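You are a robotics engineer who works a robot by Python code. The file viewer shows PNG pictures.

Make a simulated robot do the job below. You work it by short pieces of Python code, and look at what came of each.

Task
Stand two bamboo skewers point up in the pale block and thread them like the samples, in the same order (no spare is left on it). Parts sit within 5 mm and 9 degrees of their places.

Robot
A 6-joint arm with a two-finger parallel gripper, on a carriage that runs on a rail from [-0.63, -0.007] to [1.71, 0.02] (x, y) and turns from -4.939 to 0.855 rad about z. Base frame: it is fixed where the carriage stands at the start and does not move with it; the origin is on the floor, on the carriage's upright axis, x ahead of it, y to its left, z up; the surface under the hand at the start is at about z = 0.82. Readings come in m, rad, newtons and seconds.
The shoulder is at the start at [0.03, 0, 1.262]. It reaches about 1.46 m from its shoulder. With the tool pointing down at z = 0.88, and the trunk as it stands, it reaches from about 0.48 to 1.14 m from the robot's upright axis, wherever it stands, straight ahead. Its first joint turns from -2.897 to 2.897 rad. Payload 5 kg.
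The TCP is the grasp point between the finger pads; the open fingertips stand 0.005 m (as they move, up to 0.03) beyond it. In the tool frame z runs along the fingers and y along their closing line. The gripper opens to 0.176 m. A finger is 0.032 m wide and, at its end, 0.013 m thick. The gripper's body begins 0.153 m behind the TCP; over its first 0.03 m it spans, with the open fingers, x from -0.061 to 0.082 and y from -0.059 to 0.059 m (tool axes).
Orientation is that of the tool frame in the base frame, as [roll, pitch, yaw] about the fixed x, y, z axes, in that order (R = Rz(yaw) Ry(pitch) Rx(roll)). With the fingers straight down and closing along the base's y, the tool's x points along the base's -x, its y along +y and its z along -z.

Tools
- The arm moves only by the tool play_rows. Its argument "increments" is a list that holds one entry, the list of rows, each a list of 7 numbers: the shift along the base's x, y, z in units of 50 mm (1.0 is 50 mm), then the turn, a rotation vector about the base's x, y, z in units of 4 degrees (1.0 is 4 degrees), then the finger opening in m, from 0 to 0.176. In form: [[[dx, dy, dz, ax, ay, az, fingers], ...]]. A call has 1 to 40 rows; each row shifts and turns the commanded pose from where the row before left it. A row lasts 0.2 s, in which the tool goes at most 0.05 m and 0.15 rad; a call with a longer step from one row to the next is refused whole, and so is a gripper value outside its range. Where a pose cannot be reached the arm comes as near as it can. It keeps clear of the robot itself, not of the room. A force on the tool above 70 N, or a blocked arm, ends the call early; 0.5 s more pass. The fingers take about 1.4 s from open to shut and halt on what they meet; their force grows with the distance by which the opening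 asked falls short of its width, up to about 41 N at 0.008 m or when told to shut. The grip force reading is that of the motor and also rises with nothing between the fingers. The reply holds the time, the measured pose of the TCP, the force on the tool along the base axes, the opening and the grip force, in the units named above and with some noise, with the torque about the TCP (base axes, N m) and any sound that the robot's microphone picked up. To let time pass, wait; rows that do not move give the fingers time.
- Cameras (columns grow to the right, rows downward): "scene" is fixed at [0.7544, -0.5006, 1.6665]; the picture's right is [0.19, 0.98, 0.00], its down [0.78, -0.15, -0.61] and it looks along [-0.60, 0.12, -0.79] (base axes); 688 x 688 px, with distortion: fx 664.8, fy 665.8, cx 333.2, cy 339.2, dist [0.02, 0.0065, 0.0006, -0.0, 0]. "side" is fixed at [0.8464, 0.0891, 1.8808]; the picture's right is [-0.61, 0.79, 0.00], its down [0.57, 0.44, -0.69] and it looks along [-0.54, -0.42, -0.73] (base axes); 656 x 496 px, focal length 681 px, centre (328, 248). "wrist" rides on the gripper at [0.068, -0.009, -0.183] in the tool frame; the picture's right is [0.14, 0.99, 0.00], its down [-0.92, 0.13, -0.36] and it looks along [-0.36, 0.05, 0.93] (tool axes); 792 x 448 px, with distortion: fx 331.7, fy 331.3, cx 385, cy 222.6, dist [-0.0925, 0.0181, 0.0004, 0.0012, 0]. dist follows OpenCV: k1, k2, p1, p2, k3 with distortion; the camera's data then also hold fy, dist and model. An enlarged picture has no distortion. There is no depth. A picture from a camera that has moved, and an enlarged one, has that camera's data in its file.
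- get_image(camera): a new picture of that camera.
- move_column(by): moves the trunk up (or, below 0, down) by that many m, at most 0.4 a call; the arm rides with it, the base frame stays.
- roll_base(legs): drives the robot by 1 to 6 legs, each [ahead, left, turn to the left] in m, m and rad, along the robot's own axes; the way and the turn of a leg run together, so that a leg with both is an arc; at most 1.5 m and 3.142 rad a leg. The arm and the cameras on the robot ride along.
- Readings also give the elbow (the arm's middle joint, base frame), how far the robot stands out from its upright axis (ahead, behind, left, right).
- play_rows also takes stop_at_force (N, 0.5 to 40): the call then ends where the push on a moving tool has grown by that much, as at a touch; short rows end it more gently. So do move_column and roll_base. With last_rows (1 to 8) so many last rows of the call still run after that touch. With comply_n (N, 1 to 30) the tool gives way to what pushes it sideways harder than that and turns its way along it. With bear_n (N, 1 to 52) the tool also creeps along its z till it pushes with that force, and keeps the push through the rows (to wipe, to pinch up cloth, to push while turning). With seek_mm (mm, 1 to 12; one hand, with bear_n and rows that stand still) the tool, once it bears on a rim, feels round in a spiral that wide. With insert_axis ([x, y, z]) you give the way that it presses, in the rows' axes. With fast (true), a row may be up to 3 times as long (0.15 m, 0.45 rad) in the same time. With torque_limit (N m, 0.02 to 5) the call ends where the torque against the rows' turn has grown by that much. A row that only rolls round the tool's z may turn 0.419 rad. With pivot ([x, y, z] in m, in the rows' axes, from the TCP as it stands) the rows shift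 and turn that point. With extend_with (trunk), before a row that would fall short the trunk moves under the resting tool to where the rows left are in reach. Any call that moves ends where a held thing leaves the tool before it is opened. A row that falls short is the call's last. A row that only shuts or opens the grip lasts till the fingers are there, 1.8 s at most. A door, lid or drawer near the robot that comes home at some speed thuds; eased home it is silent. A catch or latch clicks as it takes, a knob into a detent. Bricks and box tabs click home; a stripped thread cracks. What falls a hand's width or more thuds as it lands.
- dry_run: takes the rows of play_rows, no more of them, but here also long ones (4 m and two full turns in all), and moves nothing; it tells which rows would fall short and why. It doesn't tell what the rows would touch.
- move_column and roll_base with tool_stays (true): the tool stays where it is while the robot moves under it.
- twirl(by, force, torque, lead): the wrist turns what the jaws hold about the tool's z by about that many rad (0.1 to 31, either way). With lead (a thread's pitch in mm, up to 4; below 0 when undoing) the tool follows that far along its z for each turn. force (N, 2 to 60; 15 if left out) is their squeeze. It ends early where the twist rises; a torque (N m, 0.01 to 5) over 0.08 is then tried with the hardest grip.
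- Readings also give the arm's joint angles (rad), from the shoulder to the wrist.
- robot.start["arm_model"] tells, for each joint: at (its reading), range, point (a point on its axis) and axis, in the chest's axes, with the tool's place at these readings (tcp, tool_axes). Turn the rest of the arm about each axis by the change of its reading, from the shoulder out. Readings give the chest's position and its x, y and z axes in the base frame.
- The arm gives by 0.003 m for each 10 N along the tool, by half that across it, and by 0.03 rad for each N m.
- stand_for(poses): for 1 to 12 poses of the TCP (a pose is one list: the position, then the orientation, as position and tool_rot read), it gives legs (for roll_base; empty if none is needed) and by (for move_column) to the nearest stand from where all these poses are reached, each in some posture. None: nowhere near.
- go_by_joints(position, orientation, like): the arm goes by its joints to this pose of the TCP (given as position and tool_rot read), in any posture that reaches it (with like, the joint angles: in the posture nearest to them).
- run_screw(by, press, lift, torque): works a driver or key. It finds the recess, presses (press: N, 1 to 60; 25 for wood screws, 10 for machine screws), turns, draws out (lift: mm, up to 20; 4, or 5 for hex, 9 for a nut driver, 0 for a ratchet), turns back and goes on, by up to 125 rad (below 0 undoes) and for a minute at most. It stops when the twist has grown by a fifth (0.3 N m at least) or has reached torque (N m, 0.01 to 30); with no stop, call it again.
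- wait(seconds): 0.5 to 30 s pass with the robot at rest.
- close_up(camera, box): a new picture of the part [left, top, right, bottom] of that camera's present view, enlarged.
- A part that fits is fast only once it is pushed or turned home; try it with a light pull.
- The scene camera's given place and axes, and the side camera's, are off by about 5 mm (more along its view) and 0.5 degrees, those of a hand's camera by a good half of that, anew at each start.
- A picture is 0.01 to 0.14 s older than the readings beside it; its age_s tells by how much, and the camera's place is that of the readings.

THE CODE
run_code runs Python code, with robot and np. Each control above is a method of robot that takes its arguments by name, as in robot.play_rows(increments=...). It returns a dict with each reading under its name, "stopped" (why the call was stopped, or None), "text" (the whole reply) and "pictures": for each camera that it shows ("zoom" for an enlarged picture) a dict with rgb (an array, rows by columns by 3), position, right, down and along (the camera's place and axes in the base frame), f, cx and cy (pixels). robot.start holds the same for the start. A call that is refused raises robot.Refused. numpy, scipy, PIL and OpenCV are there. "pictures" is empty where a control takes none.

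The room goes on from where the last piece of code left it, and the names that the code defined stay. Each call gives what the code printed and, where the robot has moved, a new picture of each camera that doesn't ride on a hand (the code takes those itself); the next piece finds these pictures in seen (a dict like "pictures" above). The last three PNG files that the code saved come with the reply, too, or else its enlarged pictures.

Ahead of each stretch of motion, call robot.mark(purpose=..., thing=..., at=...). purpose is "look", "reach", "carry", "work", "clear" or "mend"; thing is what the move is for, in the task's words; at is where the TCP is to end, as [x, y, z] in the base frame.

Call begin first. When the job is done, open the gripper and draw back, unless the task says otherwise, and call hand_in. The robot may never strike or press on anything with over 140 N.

Request:
begin()

```text
The code runs in /workdir/runs/start0.
clock: 0.0
position: [-0.1349, -0.6341, 1.17]
tool_rot: [3.14, 0.001, 3.142]
contact_force: [0.0, 0.0, -0.5]
ft_torque: [0.0, -0.03, 0.03]
gripper_width: 0.1759
grip_force: 0.1
joint angles: [1.826, 0.436, 0.0, 2.0, 0.0, 0.703, -1.826]
elbow: [-0.0523, -0.3055, 1.8352]
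trunk travel left (down, up): [-0.229, 0.121]
robot x, y, heading: [0.0031, -0.0018, -0.003]
stands out: [1.942, 0.861, 0.303, 0.754]
chest position: [0.0008, 0.0002, 1.263]
chest axes: [[1.0, 0.0, 0.0], [0.0, 1.0, 0.0], [0.0, 0.0, 1.0]]
at 0 s; pictures: scene, side
```

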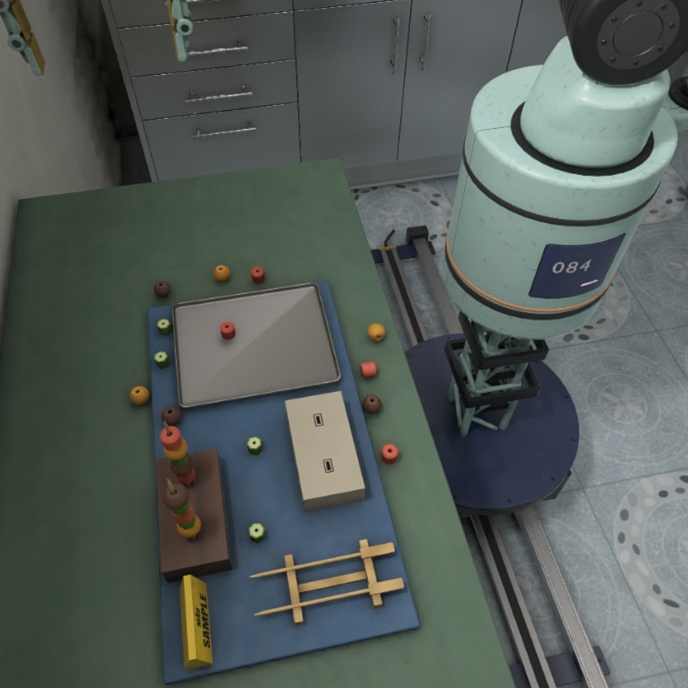

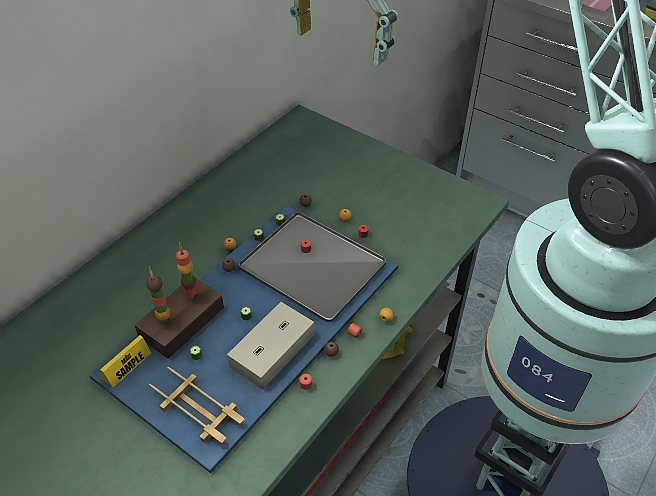

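```python
from PIL import Image
import json
print(robot.start.keys())
print(robot.start['arm_model'])
for k,v in robot.start['pictures'].items():
    print(k,{a:b for a,b in v.items() if a!='rgb'})
r=robot.close_up(camera='scene',box=[130,400,270,580]); 
print({a:b for a,b in r['pictures']['zoom'].items() if a!='rgb'}, r['pictures']['zoom']['rgb'].shape)
r=robot.close_up(camera='side',box=[120,230,240,350])
r=robot.close_up(camera='scene',box=[240,490,420,670])
```

```text
dict_keys(['stopped', 'text', 'clock', 'position', 'tool_rot', 'contact_force', 'ft_torque', 'gripper_width', 'grip_force', 'joint angles', 'elbow', 'trunk travel left (down, up)', 'robot x, y, heading', 'stands out', 'chest position', 'chest axes', 'pictures', 'arm_model'])
{'at': [1.82561, 0.43703, 0.0, 2.00015, -0.00035, 0.70424, -1.82544], 'range': [[-2.86234, 2.86234], [-1.46608, 2.05949], [0.0, 0.0], [0.03491, 2.56563], [-2.86234, 2.86234], [-2.00713, 2.00713], [-3.00197, 3.00197]], 'point': [[0.03, 0.0, -0.178], [0.03, 0.0, 0.0], [0.0092, -0.0798, 0.1766], [-0.0496, -0.3055, 0.5695], [-0.0828, -0.433, 0.484], [-0.135, -0.6335, 0.2402], [-0.1351, -0.6335, 0.1702]], 'axis': [[0.0, 0.0, -1.0], [0.9677, -0.2521, 0.0], [0.0, 0.0, 0.0], [0.9677, -0.2521, 0.0], [-0.1633, -0.6267, -0.7619], [0.9678, -0.2518, -0.0002], [-0.0003, -0.0003, -1.0]], 'slides': [False, False, False, False, False, False, False], 'tcp': [-0.1351, -0.6336, -0.0928], 'tool_axes': [[-1.0, 0.0, 0.0003], [0.0, 1.0, -0.0003], [-0.0003, -0.0003, -1.0]]}
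scene {'position': array([ 0.7544, -0.5006,  1.6665]), 'right': array([0.1911, 0.9816, 0.    ]), 'down': array([ 0.7799, -0.1519, -0.6072]), 'along': array([-0.596 ,  0.1161, -0.7945]), 'f': 664.8, 'cx': 333.2, 'cy': 339.2, 'fy': 665.8, 'dist': array([ 0.02  ,  0.0065,  0.0006, -0.    ,  0.    ]), 'model': 'radial', 'age_s': 0.121}
wrist {'position': array([-0.2031, -0.6429,  1.3516]), 'right': array([-1.383e-01,  9.904e-01,  9.000e-04]), 'down': array([0.9234, 0.1286, 0.3618]), 'along': array([ 0.3581,  0.0508, -0.9322]), 'f': 331.7, 'cx': 385.0, 'cy': 222.6, 'fy': 331.3, 'dist': array([-0.0925,  0.0181,  0.0004,  0.0012,  0.    ]), 'model': 'radial', 'age_s': 0.111}
side {'position': array([0.8464, 0.0891, 1.8808]), 'right': array([-0.6111,  0.7916,  0.    ]), 'down': array([ 0.5748,  0.4437, -0.6876]), 'along': array([-0.5443, -0.4202, -0.7261]), 'f': 680.6, 'cx': 328.0, 'cy': 248.0, 'age_s': 0.125}
{'position': array([ 0.7544, -0.5006,  1.6665]), 'right': array([0.1911, 0.9816, 0.    ]), 'down': array([ 0.7799, -0.1519, -0.6072]), 'along': array([-0.596 ,  0.1161, -0.7945]), 'f': 2554.6, 'cx': 854.6, 'cy': -232.8, 'age_s': 0.121} (688, 688, 3)
at 0 s; pictures: 002_zoom.png, 003_zoom.png, 004_zoom.png
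```

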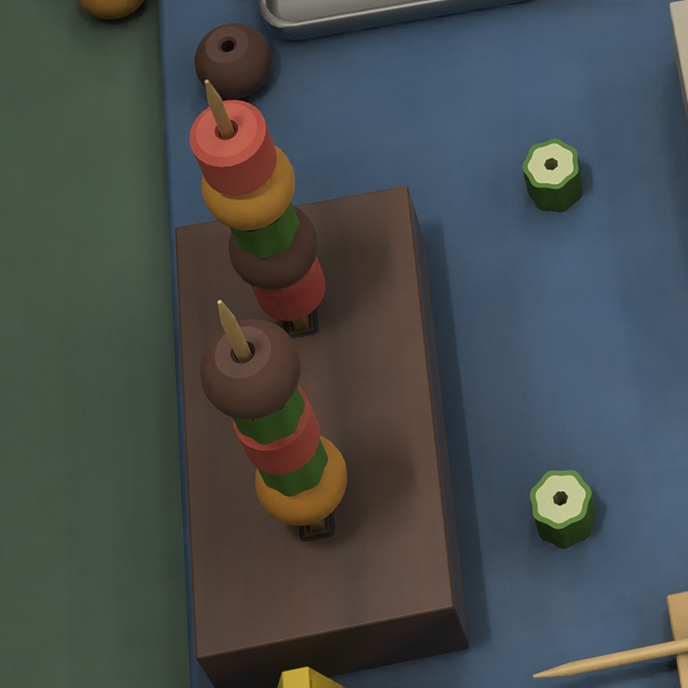

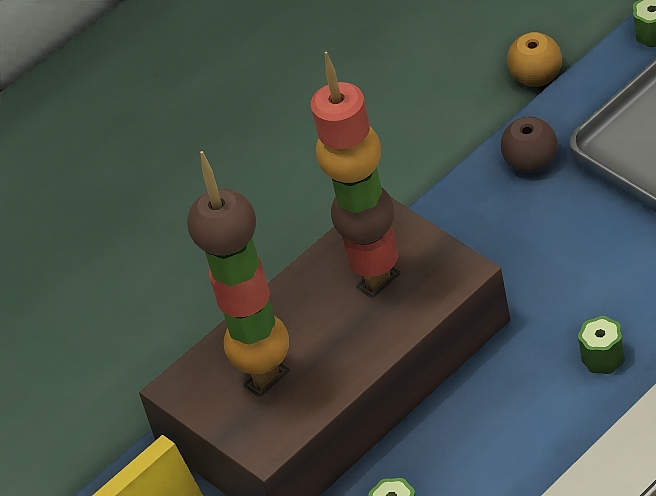

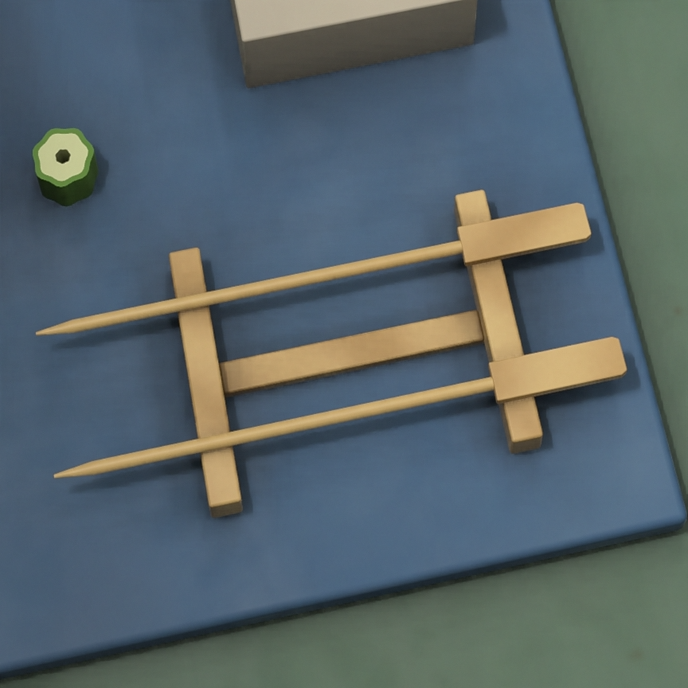

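```python
r=robot.close_up(camera='scene',box=[270,380,410,520]); Zs_block=r['pictures']['zoom']
r=robot.close_up(camera='side',box=[215,290,345,400]); Zd_block=r['pictures']['zoom']
r=robot.get_image(camera='wrist'); W0=r['pictures']['wrist']
Image.fromarray(Zs_block['rgb']).save('a.png');Image.fromarray(Zd_block['rgb']).save('b.png');Image.fromarray(W0['rgb']).save('c.png')
```

```text
at 0 s; pictures: a.png, b.png, c.png
```

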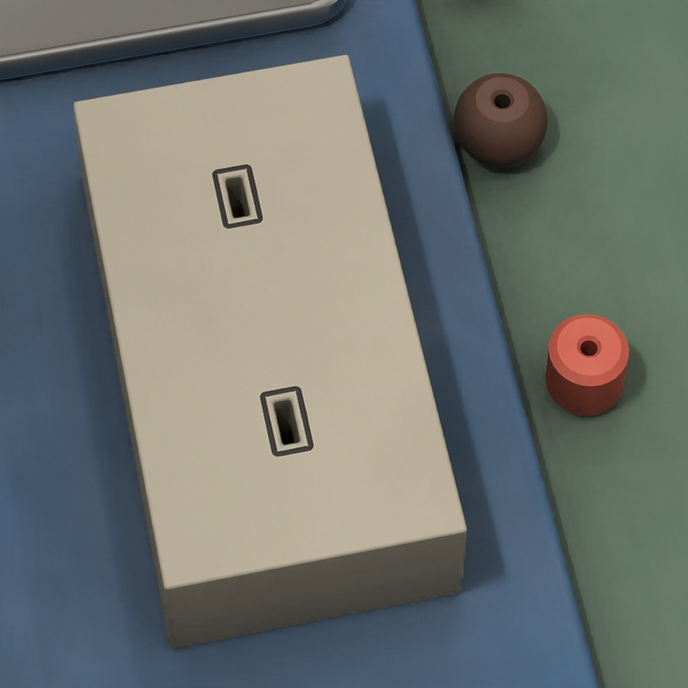

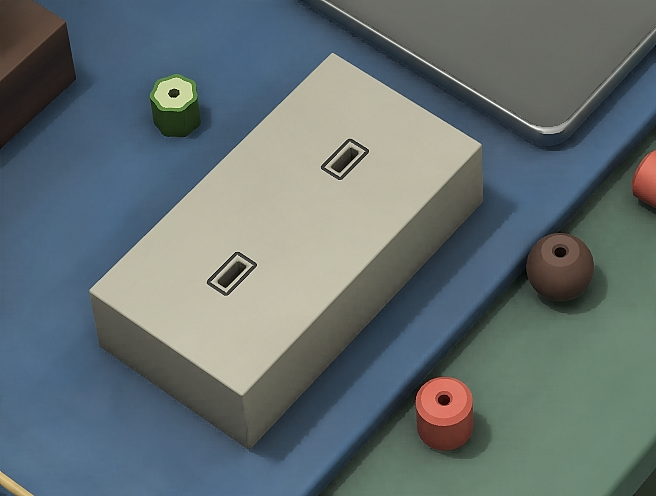

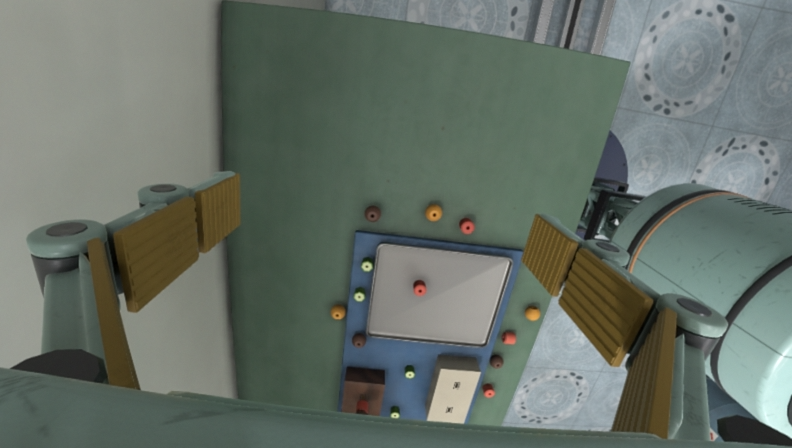

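```python
import cv2
from scipy.spatial.transform import Rotation as Rot
np.set_printoptions(precision=4,suppress=True,linewidth=150)
def camR(c): return np.array([c['right'],c['down'],c['along']]).T
def ray(c,uv):
    fy=c.get('fy',c['f'])
    if 'dist' in c:
        K=np.array([[c['f'],0,c['cx']],[0,fy,c['cy']],[0,0,1.]])
        p=cv2.undistortPointsIter(np.array([[uv]],float),K,np.array(c['dist'],float),None,None,(cv2.TERM_CRITERIA_COUNT|cv2.TERM_CRITERIA_EPS,50,1e-10))[0,0]
    else: p=[(uv[0]-c['cx'])/c['f'],(uv[1]-c['cy'])/fy]
    d=camR(c)@np.array([p[0],p[1],1.]); return np.array(c['position'],float),d/np.linalg.norm(d)
def proj(c,P):
    P=np.atleast_2d(np.array(P,float)); q=(P-c['position'])@camR(c)
    x=q[:,0]/q[:,2];y=q[:,1]/q[:,2]
    if 'dist' in c:
        k1,k2,p1,p2,k3=c['dist'];r2=x*x+y*y;s=1+k1*r2+k2*r2**2+k3*r2**3
        x,y=x*s+2*p1*x*y+p2*(r2+2*x*x),y*s+p1*(r2+2*y*y)+2*p2*x*y
    return np.squeeze(np.stack([c['f']*x+c['cx'],c.get('fy',c['f'])*y+c['cy']],1))
def atz(c,uv,z):
    o,d=ray(c,uv); return o+d*(z-o[2])/d[2]
def tri(*obs):
    A=np.zeros((3,3));b=np.zeros(3);R=[]
    for c,uv in obs:
        o,d=ray(c,uv);M=np.eye(3)-np.outer(d,d);A+=M;b+=M@o;R.append((o,M))
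    P=np.linalg.solve(A,b); return P,[round(float(np.linalg.norm(M@(P-o)))*1000,2) for o,M in R]
def zoom(cam,box): return robot.close_up(camera=cam,box=[int(round(b)) for b in box])['pictures']['zoom']
def save(c,n): Image.fromarray(c['rgb'] if isinstance(c,dict) else c).save(n)
pairs={'slotA':((238,196),(345,159)),'slotB':((287,421),(232,273.5)),'c1':((75,102),(333,53)),'c2':((349,56),(482,145)),'c3':((466,530),(243,396)),'c4':((165,587),(90,292)),'c3b':((462,592),(250,448)),'c4b':((173,648),(101,347)),'brown':((502,100),(560,251)),'red':((589,347),(444,399))}
for k,(a,b) in pairs.items(): print(k,*tri((Zs_block,a),(Zd_block,b)))
Zs_sk=zoom('scene',[240,490,420,670]); Zd_sk=zoom('side',[135,355,255,450])
save(Zd_sk,'a.png')
Zs_l=zoom('scene',[115,250,290,425]);Zd_l=zoom('side',[215,180,380,300]);save(Zs_l,'b.png');save(Zd_l,'c.png')
```

```text
slotA [ 0.3014 -0.4323  0.8864] [1.51, 1.51]
slotB [ 0.3703 -0.4317  0.8854] [1.6, 1.6]
c1 [ 0.2626 -0.4717  0.8862] [1.42, 1.42]
c2 [ 0.2619 -0.3932  0.8858] [1.38, 1.38]
c3 [ 0.4086 -0.3921  0.8834] [1.74, 1.74]
c4 [ 0.4095 -0.4708  0.8836] [1.92, 1.92]
c3b [ 0.409  -0.392   0.8466] [1.35, 1.35]
c4b [ 0.4098 -0.4701  0.846 ] [1.69, 1.69]
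brown [ 0.2677 -0.3487  0.8575] [1.62, 1.62]
red [ 0.3495 -0.3428  0.8552] [1.74, 1.74]
at 0 s; pictures: a.png, b.png, c.png
```

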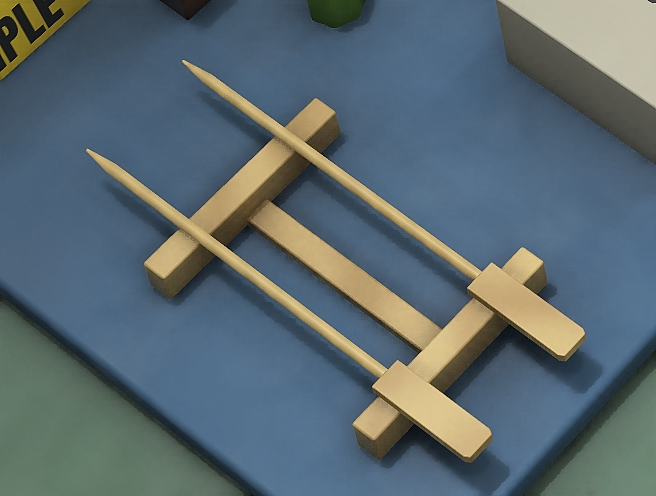

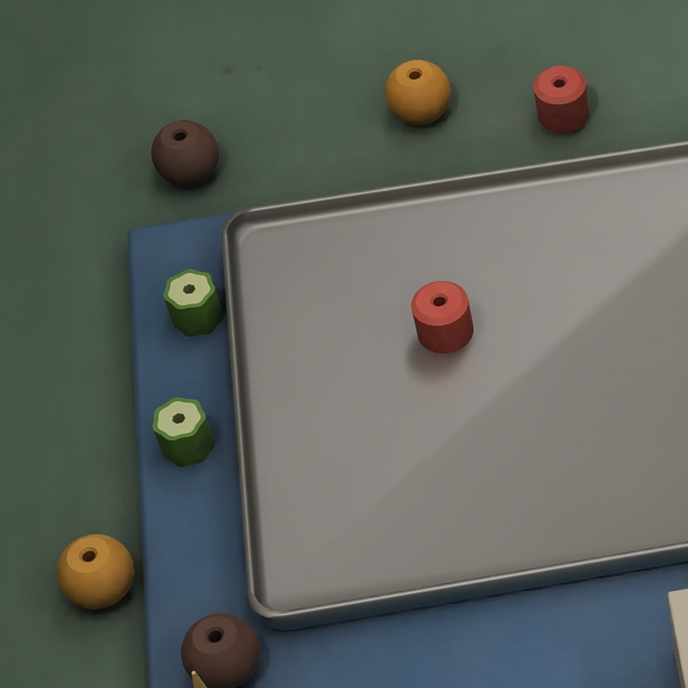

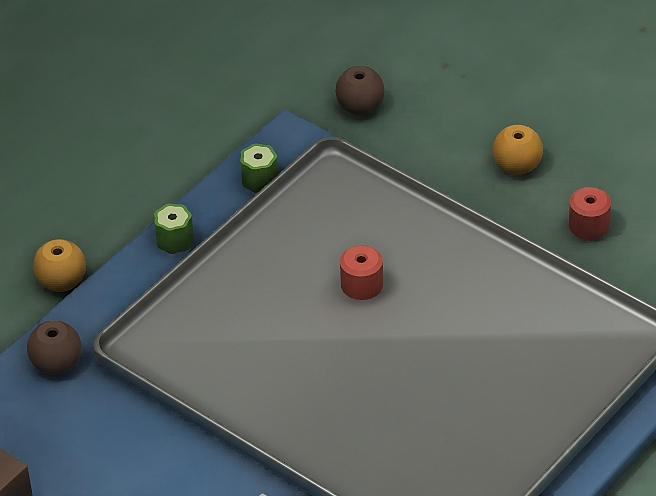

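```python
Zs_r=zoom('scene',[305,310,465,470]);Zd_r=zoom('side',[280,290,420,396]);save(Zs_r,'a.png');save(Zd_r,'b.png')
Zw=zoom('wrist',[320,190,560,430]);save(Zw,'c.png');print({a:b for a,b in Zw.items() if a!='rgb'},Zw['rgb'].shape)
```

```text
{'position': array([-0.2031, -0.6429,  1.3516]), 'right': array([-0.1383,  0.9904,  0.0009]), 'down': array([0.9234, 0.1286, 0.3618]), 'along': array([ 0.3581,  0.0508, -0.9322]), 'f': 584.5, 'cx': 292.3, 'cy': 59.0, 'age_s': 0.111} (447, 792, 3)
at 0 s; pictures: a.png, b.png, c.png
```

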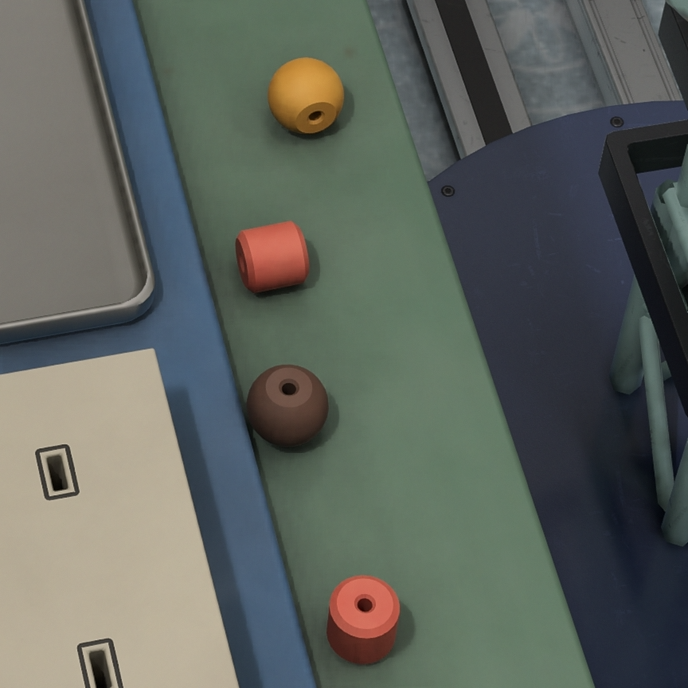

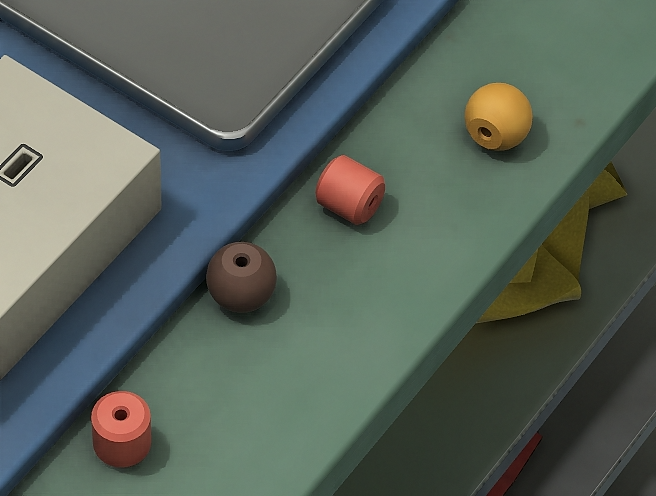

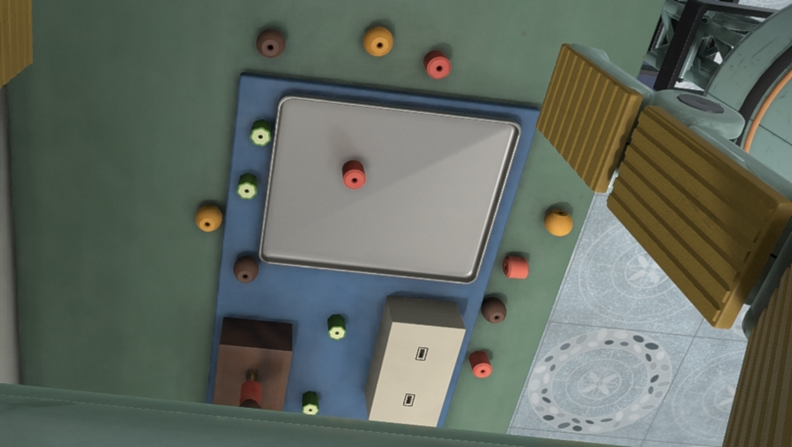

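```python
Zs_sa=zoom('scene',[130,400,270,580]);Zd_sa=zoom('side',[120,230,240,350])
OBS={ # name: list of (camname, cam, uv)
'slotA':[('s',Zs_block,(238,196)),('d',Zd_block,(345,159)),('w',Zw,(421.5,353.5))],
'slotB':[('s',Zs_block,(287,421)),('d',Zd_block,(232,273.5)),('w',Zw,(408.7,400))],
'c1':[('s',Zs_block,(75,102)),('d',Zd_block,(333,53))],
'c2':[('s',Zs_block,(349,56)),('d',Zd_block,(482,145))],
'c3':[('s',Zs_block,(466,530)),('d',Zd_block,(243,396))],
'c4':[('s',Zs_block,(165,587)),('d',Zd_block,(90,292))],
'B3':[('s',Zs_block,(502,100)),('d',Zd_block,(560,251)),('w',Zw,(496,314))],
'R3':[('s',Zs_block,(589,347)),('d',Zd_block,(444,399)),('w',Zw,(483.5,369.5))],
'B1':[('s',Zs_l,(180,135)),('d',Zd_l,(359,75.5)),('w',Zw,(269.5,47))],
'O1':[('s',Zs_l,(415,74)),('d',Zd_l,(518,135)),('w',Zw,(379,43.5))],
'R2':[('s',Zs_l,(559.5,82.5)),('d',Zd_l,(590,199.5)),('w',Zw,(439,68))],
'R1':[('s',Zs_l,(439.5,300.5)),('d',Zd_l,(361,258.5)),('w',Zw,(354,180))],
'G1':[('s',Zs_l,(189,289)),('d',Zd_l,(258,156)),('w',Zw,(260,136))],
'G2':[('s',Zs_l,(178.5,418.5)),('d',Zd_l,(172.5,216.5)),('w',Zw,(246.5,190))],
'O2':[('s',Zs_l,(89,555)),('d',Zd_l,(57.5,250.5)),('w',Zw,(206.5,224))],
'B2':[('s',Zs_l,(215,635.5)),('d',Zd_l,(52.5,333)),('w',Zw,(244.5,275))],
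'G3':[('s',Zs_sa,(551,164)),('d',Zd_sa,(600,333)),('w',Zw,(336.5,332.5))],
'G4':[('s',Zs_sa,(560,498)),('d',Zd_sa,(392,495)),('w',Zw,(310,409.5))],
'tipSA':[('s',Zs_sa,(208,81)),('d',Zd_sa,(326,52))],
'tipSB':[('s',Zs_sa,(220,301)),('d',Zd_sa,(202.5,151))],
'topSA':[('s',Zs_sa,(226,130)),('d',Zd_sa,(336,97))],
'topSB':[('s',Zs_sa,(243,352)),('d',Zd_sa,(216,204))],
'tip1':[('s',Zs_sk,(37,333)),('d',Zd_sk,(183,61))],
'tip2':[('s',Zs_sk,(55,476)),('d',Zd_sk,(87,150))],
'p1a':[('s',Zs_sk,(458,227)),('d',Zd_sk,(493,263))],
'p1b':[('s',Zs_sk,(466,260)),('d',Zd_sk,(468,286))],
'p2a':[('s',Zs_sk,(490,362)),('d',Zd_sk,(398,361))],
'p2b':[('s',Zs_sk,(499,397)),('d',Zd_sk,(373,385))],
'p1e':[('s',Zs_sk,(588,220)),('d',Zd_sk,(575,345))],
'p2e':[('s',Zs_sk,(623,354)),('d',Zd_sk,(481,446))],
}
for k,v in OBS.items(): print(k,*tri(*[(c,uv) for n,c,uv in v if n!='w']), *(tri(*[(c,uv) for n,c,uv in v]) if len(v)>2 else []))
```

```text
slotA [ 0.3014 -0.4323  0.8864] [1.51, 1.51] [ 0.2974 -0.4331  0.88  ] [1.81, 3.04, 1.57]
slotB [ 0.3703 -0.4317  0.8854] [1.6, 1.6] [ 0.3674 -0.4322  0.8799] [1.66, 2.88, 1.53]
c1 [ 0.2626 -0.4717  0.8862] [1.42, 1.42]
c2 [ 0.2619 -0.3932  0.8858] [1.38, 1.38]
c3 [ 0.4086 -0.3921  0.8834] [1.74, 1.74]
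c4 [ 0.4095 -0.4708  0.8836] [1.92, 1.92]
B3 [ 0.2677 -0.3487  0.8575] [1.62, 1.62] [ 0.2621 -0.3493  0.8487] [2.59, 3.66, 1.72]
R3 [ 0.3495 -0.3428  0.8552] [1.74, 1.74] [ 0.3456 -0.3427  0.8484] [1.71, 3.68, 2.24]
B1 [-0.0104 -0.6358  0.8634] [0.56, 0.56] [-0.0191 -0.639   0.8543] [1.68, 3.38, 1.92]
O1 [-0.0274 -0.5377  0.8621] [0.75, 0.75] [-0.036  -0.5403  0.8532] [2.24, 3.11, 1.4]
R2 [-0.0126 -0.4786  0.8601] [0.88, 0.88] [-0.0199 -0.4805  0.8524] [2.18, 2.74, 1.17]
R1 [ 0.1072 -0.5386  0.8752] [0.96, 0.96] [ 0.1006 -0.5407  0.8672] [1.84, 3.08, 1.56]
G1 [ 0.0775 -0.6343  0.8691] [0.66, 0.66] [ 0.0697 -0.6373  0.86  ] [1.43, 3.57, 2.31]
G2 [ 0.1393 -0.6408  0.8684] [0.76, 0.76] [ 0.1322 -0.6436  0.8592] [1.31, 3.66, 2.54]
O2 [ 0.1906 -0.6761  0.8623] [0.82, 0.82] [ 0.1835 -0.6797  0.8522] [1.52, 3.71, 2.41]
B2 [ 0.2404 -0.6309  0.872 ] [1.06, 1.06] [ 0.2343 -0.6338  0.8626] [1.6, 3.63, 2.29]
G3 [ 0.3077 -0.5223  0.8657] [1.39, 1.39] [ 0.3032 -0.5237  0.8582] [1.66, 3.27, 1.89]
G4 [ 0.4287 -0.5342  0.8643] [1.4, 1.4] [ 0.4257 -0.5352  0.8578] [1.34, 3.11, 2.06]
tipSA [ 0.3585 -0.6098  1.0371] [1.18, 1.18]
tipSB [ 0.427  -0.6096  1.0361] [1.27, 1.27]
topSA [ 0.3585 -0.6102  1.0092] [1.1, 1.1]
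topSB [ 0.4276 -0.6095  1.0043] [1.57, 1.57]
tip1 [ 0.4836 -0.5491  0.8622] [1.82, 1.82]
tip2 [ 0.5271 -0.5488  0.8615] [1.83, 1.83]
p1a [ 0.4757 -0.4127  0.8616] [1.77, 1.77]
p1b [ 0.4871 -0.4126  0.8629] [1.84, 1.84]
p2a [ 0.5194 -0.4121  0.8617] [2.04, 2.04]
p2b [ 0.5306 -0.4119  0.8628] [2.04, 2.04]
p1e [ 0.4815 -0.3713  0.8622] [1.68, 1.68]
p2e [ 0.5248 -0.3709  0.8616] [1.9, 1.9]
at 0 s; pictures: 015_zoom.png, 016_zoom.png
```

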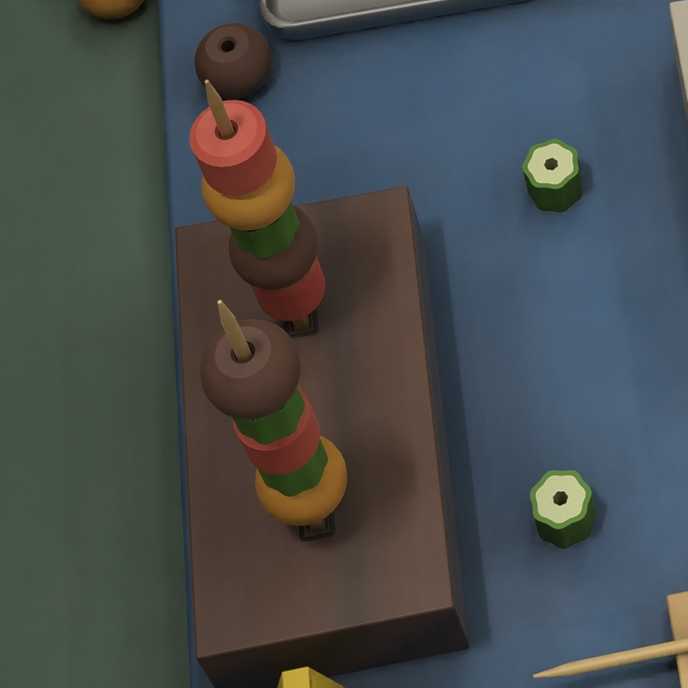

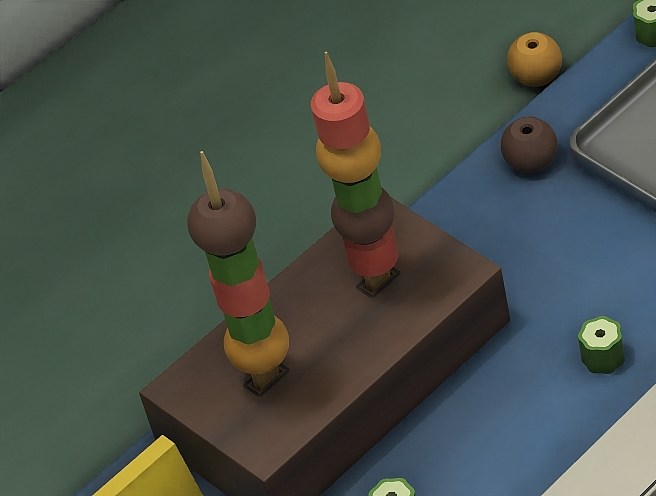

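```python
F1=zoom('scene',[0,0,115,115]);F2=zoom('scene',[125,0,240,115]);F3=zoom('side',[275,0,415,106])
Fw1=zoom('wrist',[110,150,290,320]);Fw2=zoom('wrist',[490,200,670,370])
save(np.hstack([F1['rgb'],F2['rgb']]),'a.png');save(F3,'b.png');save(np.vstack([Fw1['rgb'],Fw2['rgb']]),'c.png')
def Rof(rpy): return Rot.from_euler('xyz',rpy).as_matrix()
p0=np.array(robot.start['position']);R0=Rof(robot.start['tool_rot'])
for sy in(-1,1):
  for sx in(-1,1):
    P=p0+R0@np.array([.016*sx,.088*sy,.005]);print(sy,sx,[proj(c,P) for c in (F1,F2,F3,Fw1,Fw2)])
print(robot.start['position'],robot.start['tool_rot'])
```

```text
-1 -1 [array([269.5859, 489.7074]), array([-471.6102,  492.883 ]), array([128.4194, 189.8195]), array([509.6069, 191.0948]), array([-470.7041,   58.8936])]
-1 1 [array([278.7527, 412.3725]), array([-462.4891,  415.934 ]), array([174.2592, 160.1872]), array([506.4292,  64.0598]), array([-473.8611,  -67.3116])]
1 -1 [array([1065.6125,  405.5352]), array([320.4438, 409.1308]), array([459.9245, 323.9673]), array([1201.8856,  279.14  ]), array([217.0521, 146.3635])]
1 1 [array([1058.2815,  331.6032]), array([313.1494, 335.5678]), array([503.9696, 290.9224]), array([1238.9255,  162.7703]), array([253.85  ,  30.7541])]
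[-0.1349, -0.6341, 1.17] [3.14, 0.001, 3.142]
at 0 s; pictures: a.png, b.png, c.png
```

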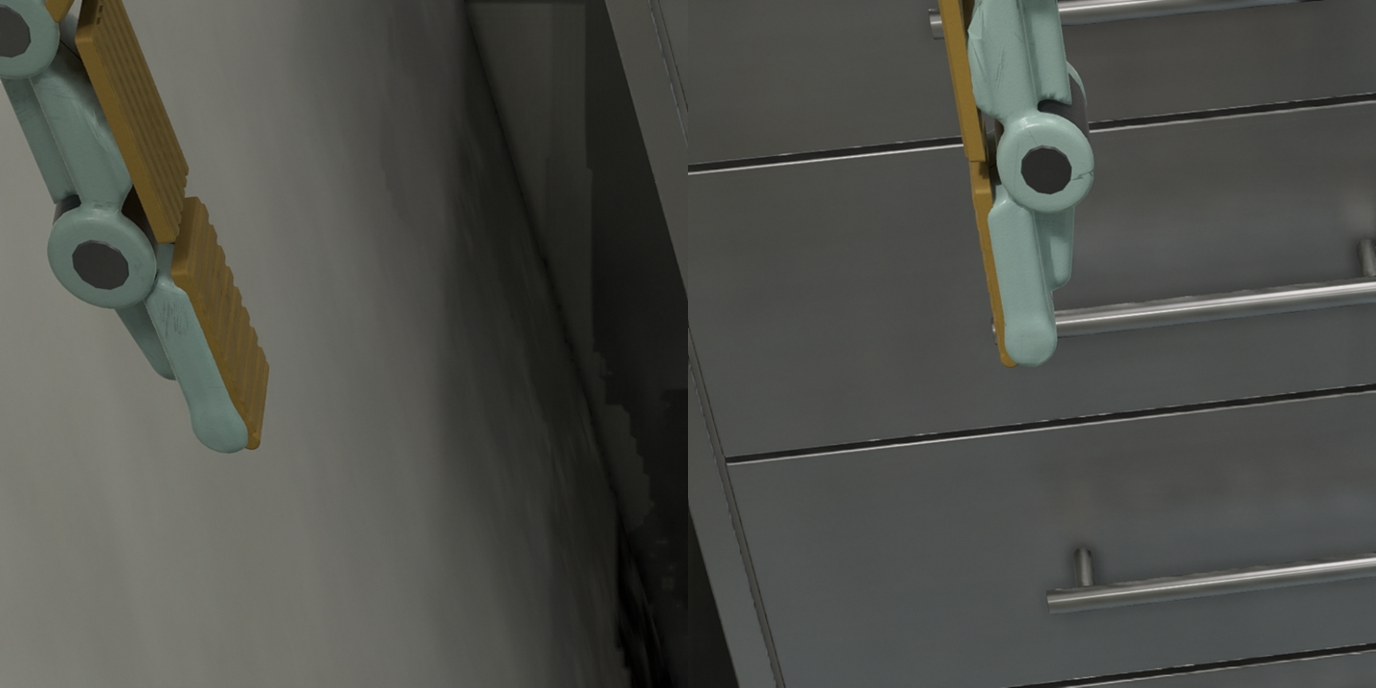

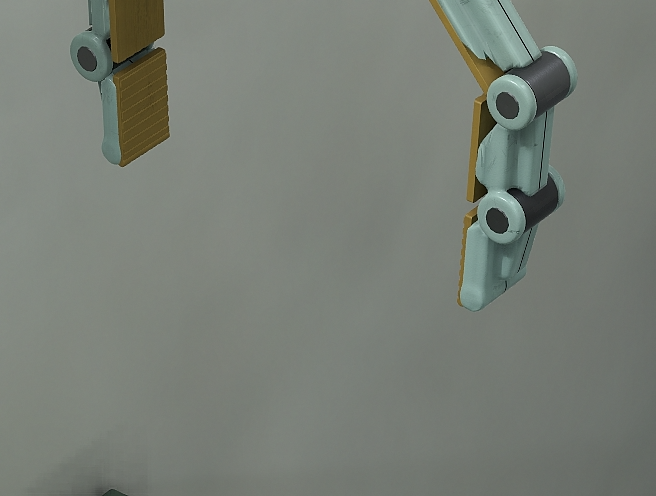

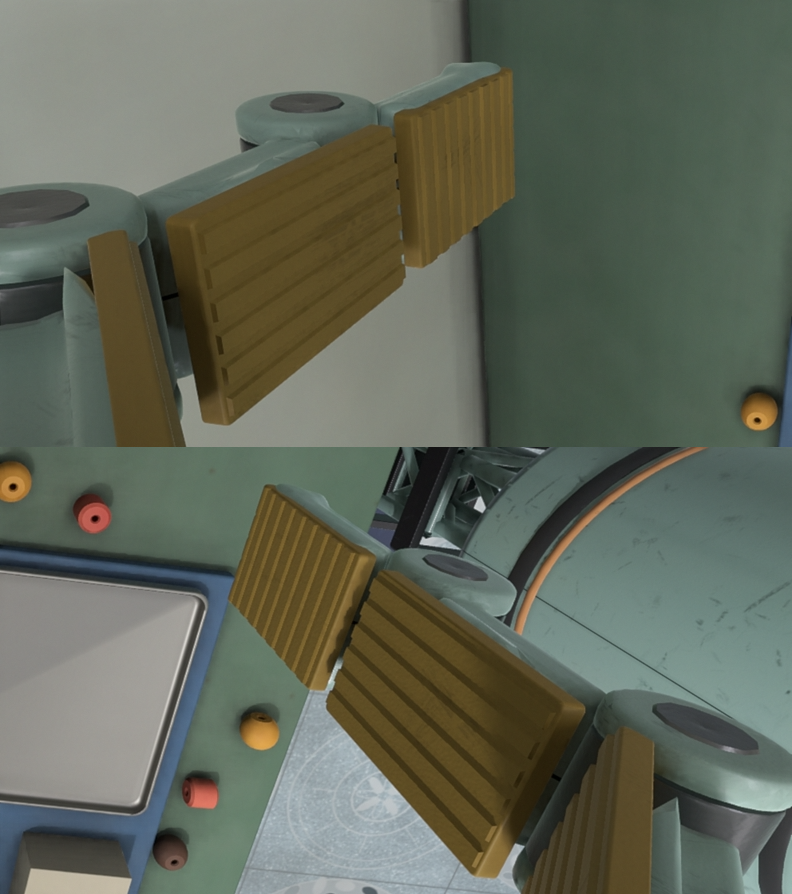

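```python
from scipy.optimize import least_squares
# correction per camera: dt (cam axes), dr (cam axes)
CORR={'s':np.zeros(6),'d':np.zeros(6),'w':np.zeros(6)}
def cor(c,n,C=None):
    v=(C or CORR)[n];R=camR(c)
    U,_,Vt=np.linalg.svd(R);R=U@Vt
    R2=R@Rot.from_rotvec(v[3:]).as_matrix()
    d=dict(c);d['position']=np.array(c['position'])+R@v[:3];d['right'],d['down'],d['along']=R2.T;return d
KNOWN=[]
def tp(sy,sx): return p0+R0@np.array([.016*sx,.088*sy,.005])
KNOWN+=[('s',F1,(259,448),tp(-1,-1)),('s',F1,(269,368),tp(-1,1)),('s',F2,(316,365),tp(1,-1)),
('d',F3,(123,166),tp(-1,-1)),('d',F3,(170,136),tp(-1,1)),('d',F3,(458,303),tp(1,-1)),
('w',Fw1,(515,196),tp(-1,-1)),('w',Fw1,(512,69),tp(-1,1)),('w',Fw2,(229,152),tp(1,-1)),('w',Fw2,(264,38),tp(1,1))]
SAMEZ=[['slotA','slotB','c1','c2','c3','c4'],['B3','B1'],['O1','O2'],['R2','R3'],['G1','G2','G3','G4'],['tipSA','tipSB'],['tip1','tip2']]
def bundle(extra=None):
    names=list(OBS);X0=np.concatenate([CORR['s'],CORR['d'],CORR['w']]+[tri(*[(cor(c,n),uv) for n,c,uv in OBS[k]])[0] for k in names])
    def res(X):
        C={'s':X[:6],'d':X[6:12],'w':X[12:18]};P=dict(zip(names,X[18:].reshape(-1,3)));r=[]
        for n,sc in(('s',1),('d',1),('w',.55)):
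            r+=list(C[n]/(sc*np.array([.004,.004,.007,.007,.007,.007])))
        cache={}
        def cc(c,n):
            if id(c) not in cache: cache[id(c)]=cor(c,n,C)
            return cache[id(c)]
        for k in names:
            for n,c,uv in OBS[k]: r+=list((proj(cc(c,n),P[k])-uv)/(1.0 if n!='w' else max(.6,c['f']*.001)))
        for n,c,uv,Q in KNOWN: r+=list((proj(cc(c,n),Q)-uv)/(c['f']*.0006/np.linalg.norm(Q-c['position'])))
        for g in SAMEZ:
            z=np.array([P[k][2] for k in g]);r+=list((z-z.mean())/.0003)
        if extra: r+=extra(P,C)
        return np.array(r)
    s=least_squares(res,X0,x_scale=.001);X=s.x
    CORR.update({'s':X[:6],'d':X[6:12],'w':X[12:18]});cov=np.linalg.inv(s.jac.T@s.jac)
    print('cost',s.cost,len(s.fun),len(X),CORR)
    return dict(zip(names,X[18:].reshape(-1,3))),dict(zip(names,np.sqrt(np.diag(cov))[18:].reshape(-1,3)))
PT,SD=bundle()
for k in PT: print(k,PT[k],SD[k])
```

```text
cost 20.678268956362064 206 108 {'s': array([ 0.0031,  0.0016,  0.0041, -0.0064, -0.0032, -0.0008]), 'd': array([-0.0005, -0.0044,  0.0051, -0.0086,  0.0021, -0.0017]), 'w': array([-0.0023, -0.0009,  0.0018,  0.0023,  0.0013,  0.0014])}
slotA [ 0.2994 -0.4323  0.872 ] [0.0012 0.001  0.001 ]
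slotB [ 0.3692 -0.4315  0.872 ] [0.0013 0.0011 0.001 ]
c1 [ 0.2604 -0.4721  0.8718] [0.0012 0.0009 0.001 ]
c2 [ 0.2599 -0.3929  0.8718] [0.0012 0.001  0.001 ]
c3 [ 0.4083 -0.3915  0.8717] [0.0014 0.0012 0.001 ]
c4 [ 0.4091 -0.4706  0.8717] [0.0014 0.0011 0.001 ]
B3 [ 0.2646 -0.3481  0.8417] [0.0012 0.0011 0.001 ]
R3 [ 0.3479 -0.3419  0.8413] [0.0014 0.0012 0.001 ]
B1 [-0.0187 -0.6396  0.842 ] [0.0007 0.0007 0.001 ]
O1 [-0.0352 -0.54    0.842 ] [0.0008 0.0007 0.001 ]
R2 [-0.019  -0.4798  0.8414] [0.0008 0.0008 0.001 ]
R1 [ 0.1023 -0.5403  0.8575] [0.0009 0.0008 0.001 ]
G1 [ 0.0711 -0.6376  0.8495] [0.0008 0.0007 0.001 ]
G2 [ 0.1339 -0.6438  0.8494] [0.0009 0.0008 0.001 ]
O2 [ 0.1851 -0.6801  0.8421] [0.0009 0.0009 0.001 ]
B2 [ 0.2362 -0.6339  0.8535] [0.001  0.0009 0.0011]
G3 [ 0.3052 -0.5233  0.8496] [0.0012 0.001  0.001 ]
G4 [ 0.4278 -0.5349  0.8496] [0.0014 0.0011 0.001 ]
tipSA [ 0.3563 -0.611   1.024 ] [0.0013 0.001  0.0011]
tipSB [ 0.4258 -0.6105  1.024 ] [0.0014 0.0011 0.0011]
topSA [ 0.3563 -0.6115  0.9957] [0.0013 0.001  0.0012]
topSB [ 0.4261 -0.6105  0.9915] [0.0014 0.0011 0.0013]
tip1 [ 0.4833 -0.5497  0.8483] [0.0015 0.0012 0.0013]
tip2 [ 0.5273 -0.5493  0.8483] [0.0016 0.0013 0.0013]
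p1a [ 0.4756 -0.4121  0.8495] [0.0016 0.0013 0.0013]
p1b [ 0.4871 -0.412   0.8509] [0.0016 0.0013 0.0013]
p2a [ 0.5198 -0.4114  0.8502] [0.0017 0.0013 0.0014]
p2b [ 0.5311 -0.4111  0.8515] [0.0017 0.0013 0.0014]
p1e [ 0.4816 -0.3704  0.8506] [0.0016 0.0013 0.0013]
p2e [ 0.5253 -0.37    0.8506] [0.0017 0.0013 0.0014]
at 0 s; pictures: none, as the robot has not moved
```

```python
AM=robot.start['arm_model'];q0=np.array(AM['at']);RNG=np.array(AM['range'])
def fk(q,chest):
    R=np.eye(3);t=np.zeros(3);pts=[]
    for i in range(7):
        a=np.array(AM['axis'][i]);p=np.array(AM['point'][i]);pts.append(R@p+t+chest)
        if not a.any(): continue
        Ri=Rot.from_rotvec(a/np.linalg.norm(a)*(q[i]-q0[i])).as_matrix()
        t=t+R@(p-Ri@p);R=R@Ri
    return R@np.array(AM['tcp'])+t+chest,R@np.array(AM['tool_axes']).T,np.array(pts)
def ik(p,R,chest,qs):
    idx=[0,1,3,4,5,6]
    def f(x):
        q=np.zeros(7);q[idx]=x;pp,RR,_=fk(q,chest);return np.r_[pp-p,.3*Rot.from_matrix(RR@R.T).as_rotvec()]
    s=least_squares(f,np.array(qs)[idx]);q=np.zeros(7);q[idx]=s.x;return q,np.linalg.norm(s.fun)
RD=np.diag([-1.,1,-1])
def Rz(d): return Rot.from_euler('z',d,degrees=True).as_matrix()
def Rx(d): return Rot.from_euler('x',d,degrees=True).as_matrix()
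def Ry(d): return Rot.from_euler('y',d,degrees=True).as_matrix()
YAW=0.6
def Rsk(th): return Rz(YAW)@Rx(th)@Rz(-90)@RD
from scipy.spatial.transform import Slerp
TH=22
for cx in (0,-.1,-.2,-.3):
    ch=np.array([cx,0,1.263]);q=q0.copy();p,R,_=fk(q,ch);print('carriage',cx)
    for nm,tip,Rt in [('pick1',[.482,-.44,.845],Rsk(TH)),('up',[.44,-.44,.95],Rsk(TH-20)),('insA',[.2994,-.44,.91],Rsk(TH-90)),('pick2',[.526,-.44,.845],Rsk(TH)),('insB',[.369,-.44,.91],Rsk(TH-90)),('R1',[.102,-.54,.84],RD),('R2',[-.019,-.48,.825],RD),('A',[.2994,-.432,1.04],RD),('R3',[.348,-.342,.825],Rz(-90)@RD),('R3up',[.348,-.342,1.04],Rz(-90)@RD)]:
        pt=np.array(tip)-.03*Rt[:,2];sl=Slerp([0,1],Rot.from_matrix([R,Rt]));mm=9
        for s in np.linspace(0,1,9)[1:]:
            q,e=ik(p+(pt-p)*s,sl(s).as_matrix(),ch,q);m=np.minimum(q-RNG[:,0],RNG[:,1]-q);m[2]=9;mm=min(mm,m.min())
        print('  ',nm,q.round(2),round(e,4),'margin',round(mm,2),'elbow',fk(q,ch)[2][3].round(2));p,R=pt,Rt
print(robot.stand_for(poses=[list(np.array([.2994,-.44,.91])-.03*Rsk(TH-90)[:,2])+list(Rot.from_matrix(Rsk(TH-90)).as_euler('xyz'))])['text'])
K1=zoom('scene',[280,520,395,635]);K2=zoom('side',[150,365,250,445]);save(K1,'a.png');save(K2,'b.png')
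```

```text
carriage 0
   pick1 [0.9  0.93 0.   1.9  0.38 0.66 0.31] 0.0 margin 0.41 elbow [ 0.37 -0.43  1.62]
   up [0.83 0.66 0.   2.19 0.07 0.32 0.66] 0.0 margin 0.37 elbow [ 0.32 -0.32  1.75]
   insA [ 0.37  1.36  0.    2.74 -2.1   1.64  4.01] 0.0 margin -1.01 elbow [ 0.63 -0.23  1.35]
   pick2 [ 0.86  0.95  0.    1.84 -2.75 -0.7   3.5 ] 0.0 margin -0.96 elbow [ 0.39 -0.42  1.61]
   insB [ 0.3   1.25  0.    2.62 -2.05  1.48  3.83] 0.0 margin -0.97 elbow [ 0.63 -0.19  1.43]
   R1 [ 1.44  0.82  0.    2.33 -3.15  0.01  1.71] 0.0 margin -0.7 elbow [ 0.1  -0.5   1.67]
   R2 [ 1.67  0.85  0.    2.46 -3.14  0.17  1.47] 0.0 margin -0.28 elbow [-0.02 -0.51  1.66]
   A [ 1.01  0.43  0.    2.38 -3.14 -0.33  2.13] 0.0 margin -0.28 elbow [ 0.2  -0.27  1.83]
   R3 [ 0.82  0.85  0.    2.49 -3.14  0.2   3.89] 0.0 margin -0.89 elbow [ 0.38 -0.38  1.66]
   R3up [ 0.82  0.4   0.    2.46 -3.14 -0.28  3.89] 0.0 margin -0.89 elbow [ 0.23 -0.22  1.84]
carriage -0.1
   pick1 [0.81 0.97 0.   1.74 0.39 0.75 0.43] 0.0 margin 0.43 elbow [ 0.32 -0.41  1.59]
   up [0.73 0.71 0.   2.03 0.06 0.43 0.78] 0.0 margin 0.53 elbow [ 0.27 -0.3   1.73]
   insA [ 0.28  1.21  0.    2.57 -2.02  1.42  3.76] 0.0 margin -0.75 elbow [ 0.53 -0.17  1.45]
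   pick2 [0.77 1.   0.   1.66 0.38 0.8  0.48] 0.0 margin -0.61 elbow [ 0.34 -0.4   1.58]
   insB [ 0.23  1.15  0.    2.44 -1.95  1.33  3.59] 0.0 margin -0.59 elbow [ 0.52 -0.14  1.49]
   R1 [ 1.26  0.82  0.    2.29 -3.14 -0.03  1.88] 0.0 margin -0.53 elbow [ 0.08 -0.48  1.67]
   R2 [ 1.47  0.85  0.    2.46 -3.14  0.17  1.68] 0.0 margin -0.28 elbow [-0.02 -0.51  1.66]
   A [ 0.86  0.48  0.    2.25 -3.14 -0.41  2.28] 0.0 margin -0.28 elbow [ 0.15 -0.26  1.82]
   R3 [ 0.69  0.85  0.    2.34 -3.14  0.04  4.03] 0.0 margin -1.03 elbow [ 0.33 -0.33  1.66]
   R3up [ 0.69  0.46  0.    2.31 -3.14 -0.37  4.03] 0.0 margin -1.11 elbow [ 0.18 -0.21  1.83]
carriage -0.2
   pick1 [0.72 1.04 0.   1.54 0.38 0.86 0.55] 0.0 margin 0.44 elbow [ 0.27 -0.38  1.56]
   up [0.64 0.77 0.   1.85 0.05 0.55 0.88] 0.0 margin 0.72 elbow [ 0.22 -0.29  1.7 ]
   insA [ 0.22  1.13  0.    2.39 -1.92  1.29  3.52] 0.0 margin -0.52 elbow [ 0.42 -0.13  1.5 ]
   pick2 [0.69 1.07 0.   1.44 0.37 0.92 0.6 ] 0.0 margin -0.39 elbow [ 0.29 -0.38  1.54]
   insB [ 0.19  1.1   0.    2.25 -1.85  1.24  3.36] 0.0 margin -0.36 elbow [ 0.42 -0.11  1.52]
   R1 [ 1.1   0.83  0.    2.2  -3.14 -0.1   2.04] 0.0 margin -0.49 elbow [ 0.06 -0.46  1.67]
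   R2 [ 1.27  0.85  0.    2.42 -3.14  0.12  1.88] 0.0 margin -0.29 elbow [-0.02 -0.49  1.66]
   A [ 0.74  0.54  0.    2.1  -3.14 -0.49  2.4 ] 0.0 margin -0.28 elbow [ 0.11 -0.25  1.8 ]
   R3 [ 0.58  0.86  0.    2.17 -3.14 -0.11  4.13] 0.0 margin -1.13 elbow [ 0.27 -0.29  1.65]
   R3up [ 0.58  0.53  0.    2.14 -3.14 -0.47  4.13] 0.0 margin -1.13 elbow [ 0.14 -0.2   1.8 ]
carriage -0.3
   pick1 [0.65 1.12 0.   1.3  0.36 0.99 0.67] 0.0 margin 0.44 elbow [ 0.21 -0.37  1.51]
   up [0.57 0.85 0.   1.63 0.05 0.68 0.96] 0.0 margin 0.93 elbow [ 0.17 -0.28  1.66]
   insA [ 0.18  1.1   0.    2.19 -1.82  1.22  3.29] 0.0 margin -0.29 elbow [ 0.32 -0.11  1.52]
   pick2 [0.63 1.17 0.   1.18 0.35 1.06 0.72] 0.0 margin -0.16 elbow [ 0.23 -0.36  1.48]
   insB [ 0.16  1.1   0.    2.04 -1.74  1.19  3.14] 0.0 margin -0.14 elbow [ 0.32 -0.1   1.52]
   R1 [ 0.97  0.85  0.    2.09 -3.14 -0.2   2.17] 0.0 margin -0.45 elbow [ 0.02 -0.43  1.66]
   R2 [ 1.09  0.85  0.    2.34 -3.14  0.04  2.05] 0.0 margin -0.29 elbow [-0.03 -0.46  1.66]
   A [ 0.65  0.62  0.    1.93 -3.14 -0.6   2.49] 0.0 margin -0.28 elbow [ 0.06 -0.25  1.77]
   R3 [ 0.51  0.9   0.    1.97 -3.14 -0.27  4.21] 0.0 margin -1.2 elbow [ 0.2  -0.26  1.63]
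   R3up [ 0.51  0.61  0.    1.95 -3.14 -0.59  4.21] 0.0 margin -1.2 elbow [ 0.09 -0.2   1.77]
legs: [[-0.0663, -0.0008, 0.0]]
by: 0.1
at 0 s; pictures: scene, side, a.png, b.png
```

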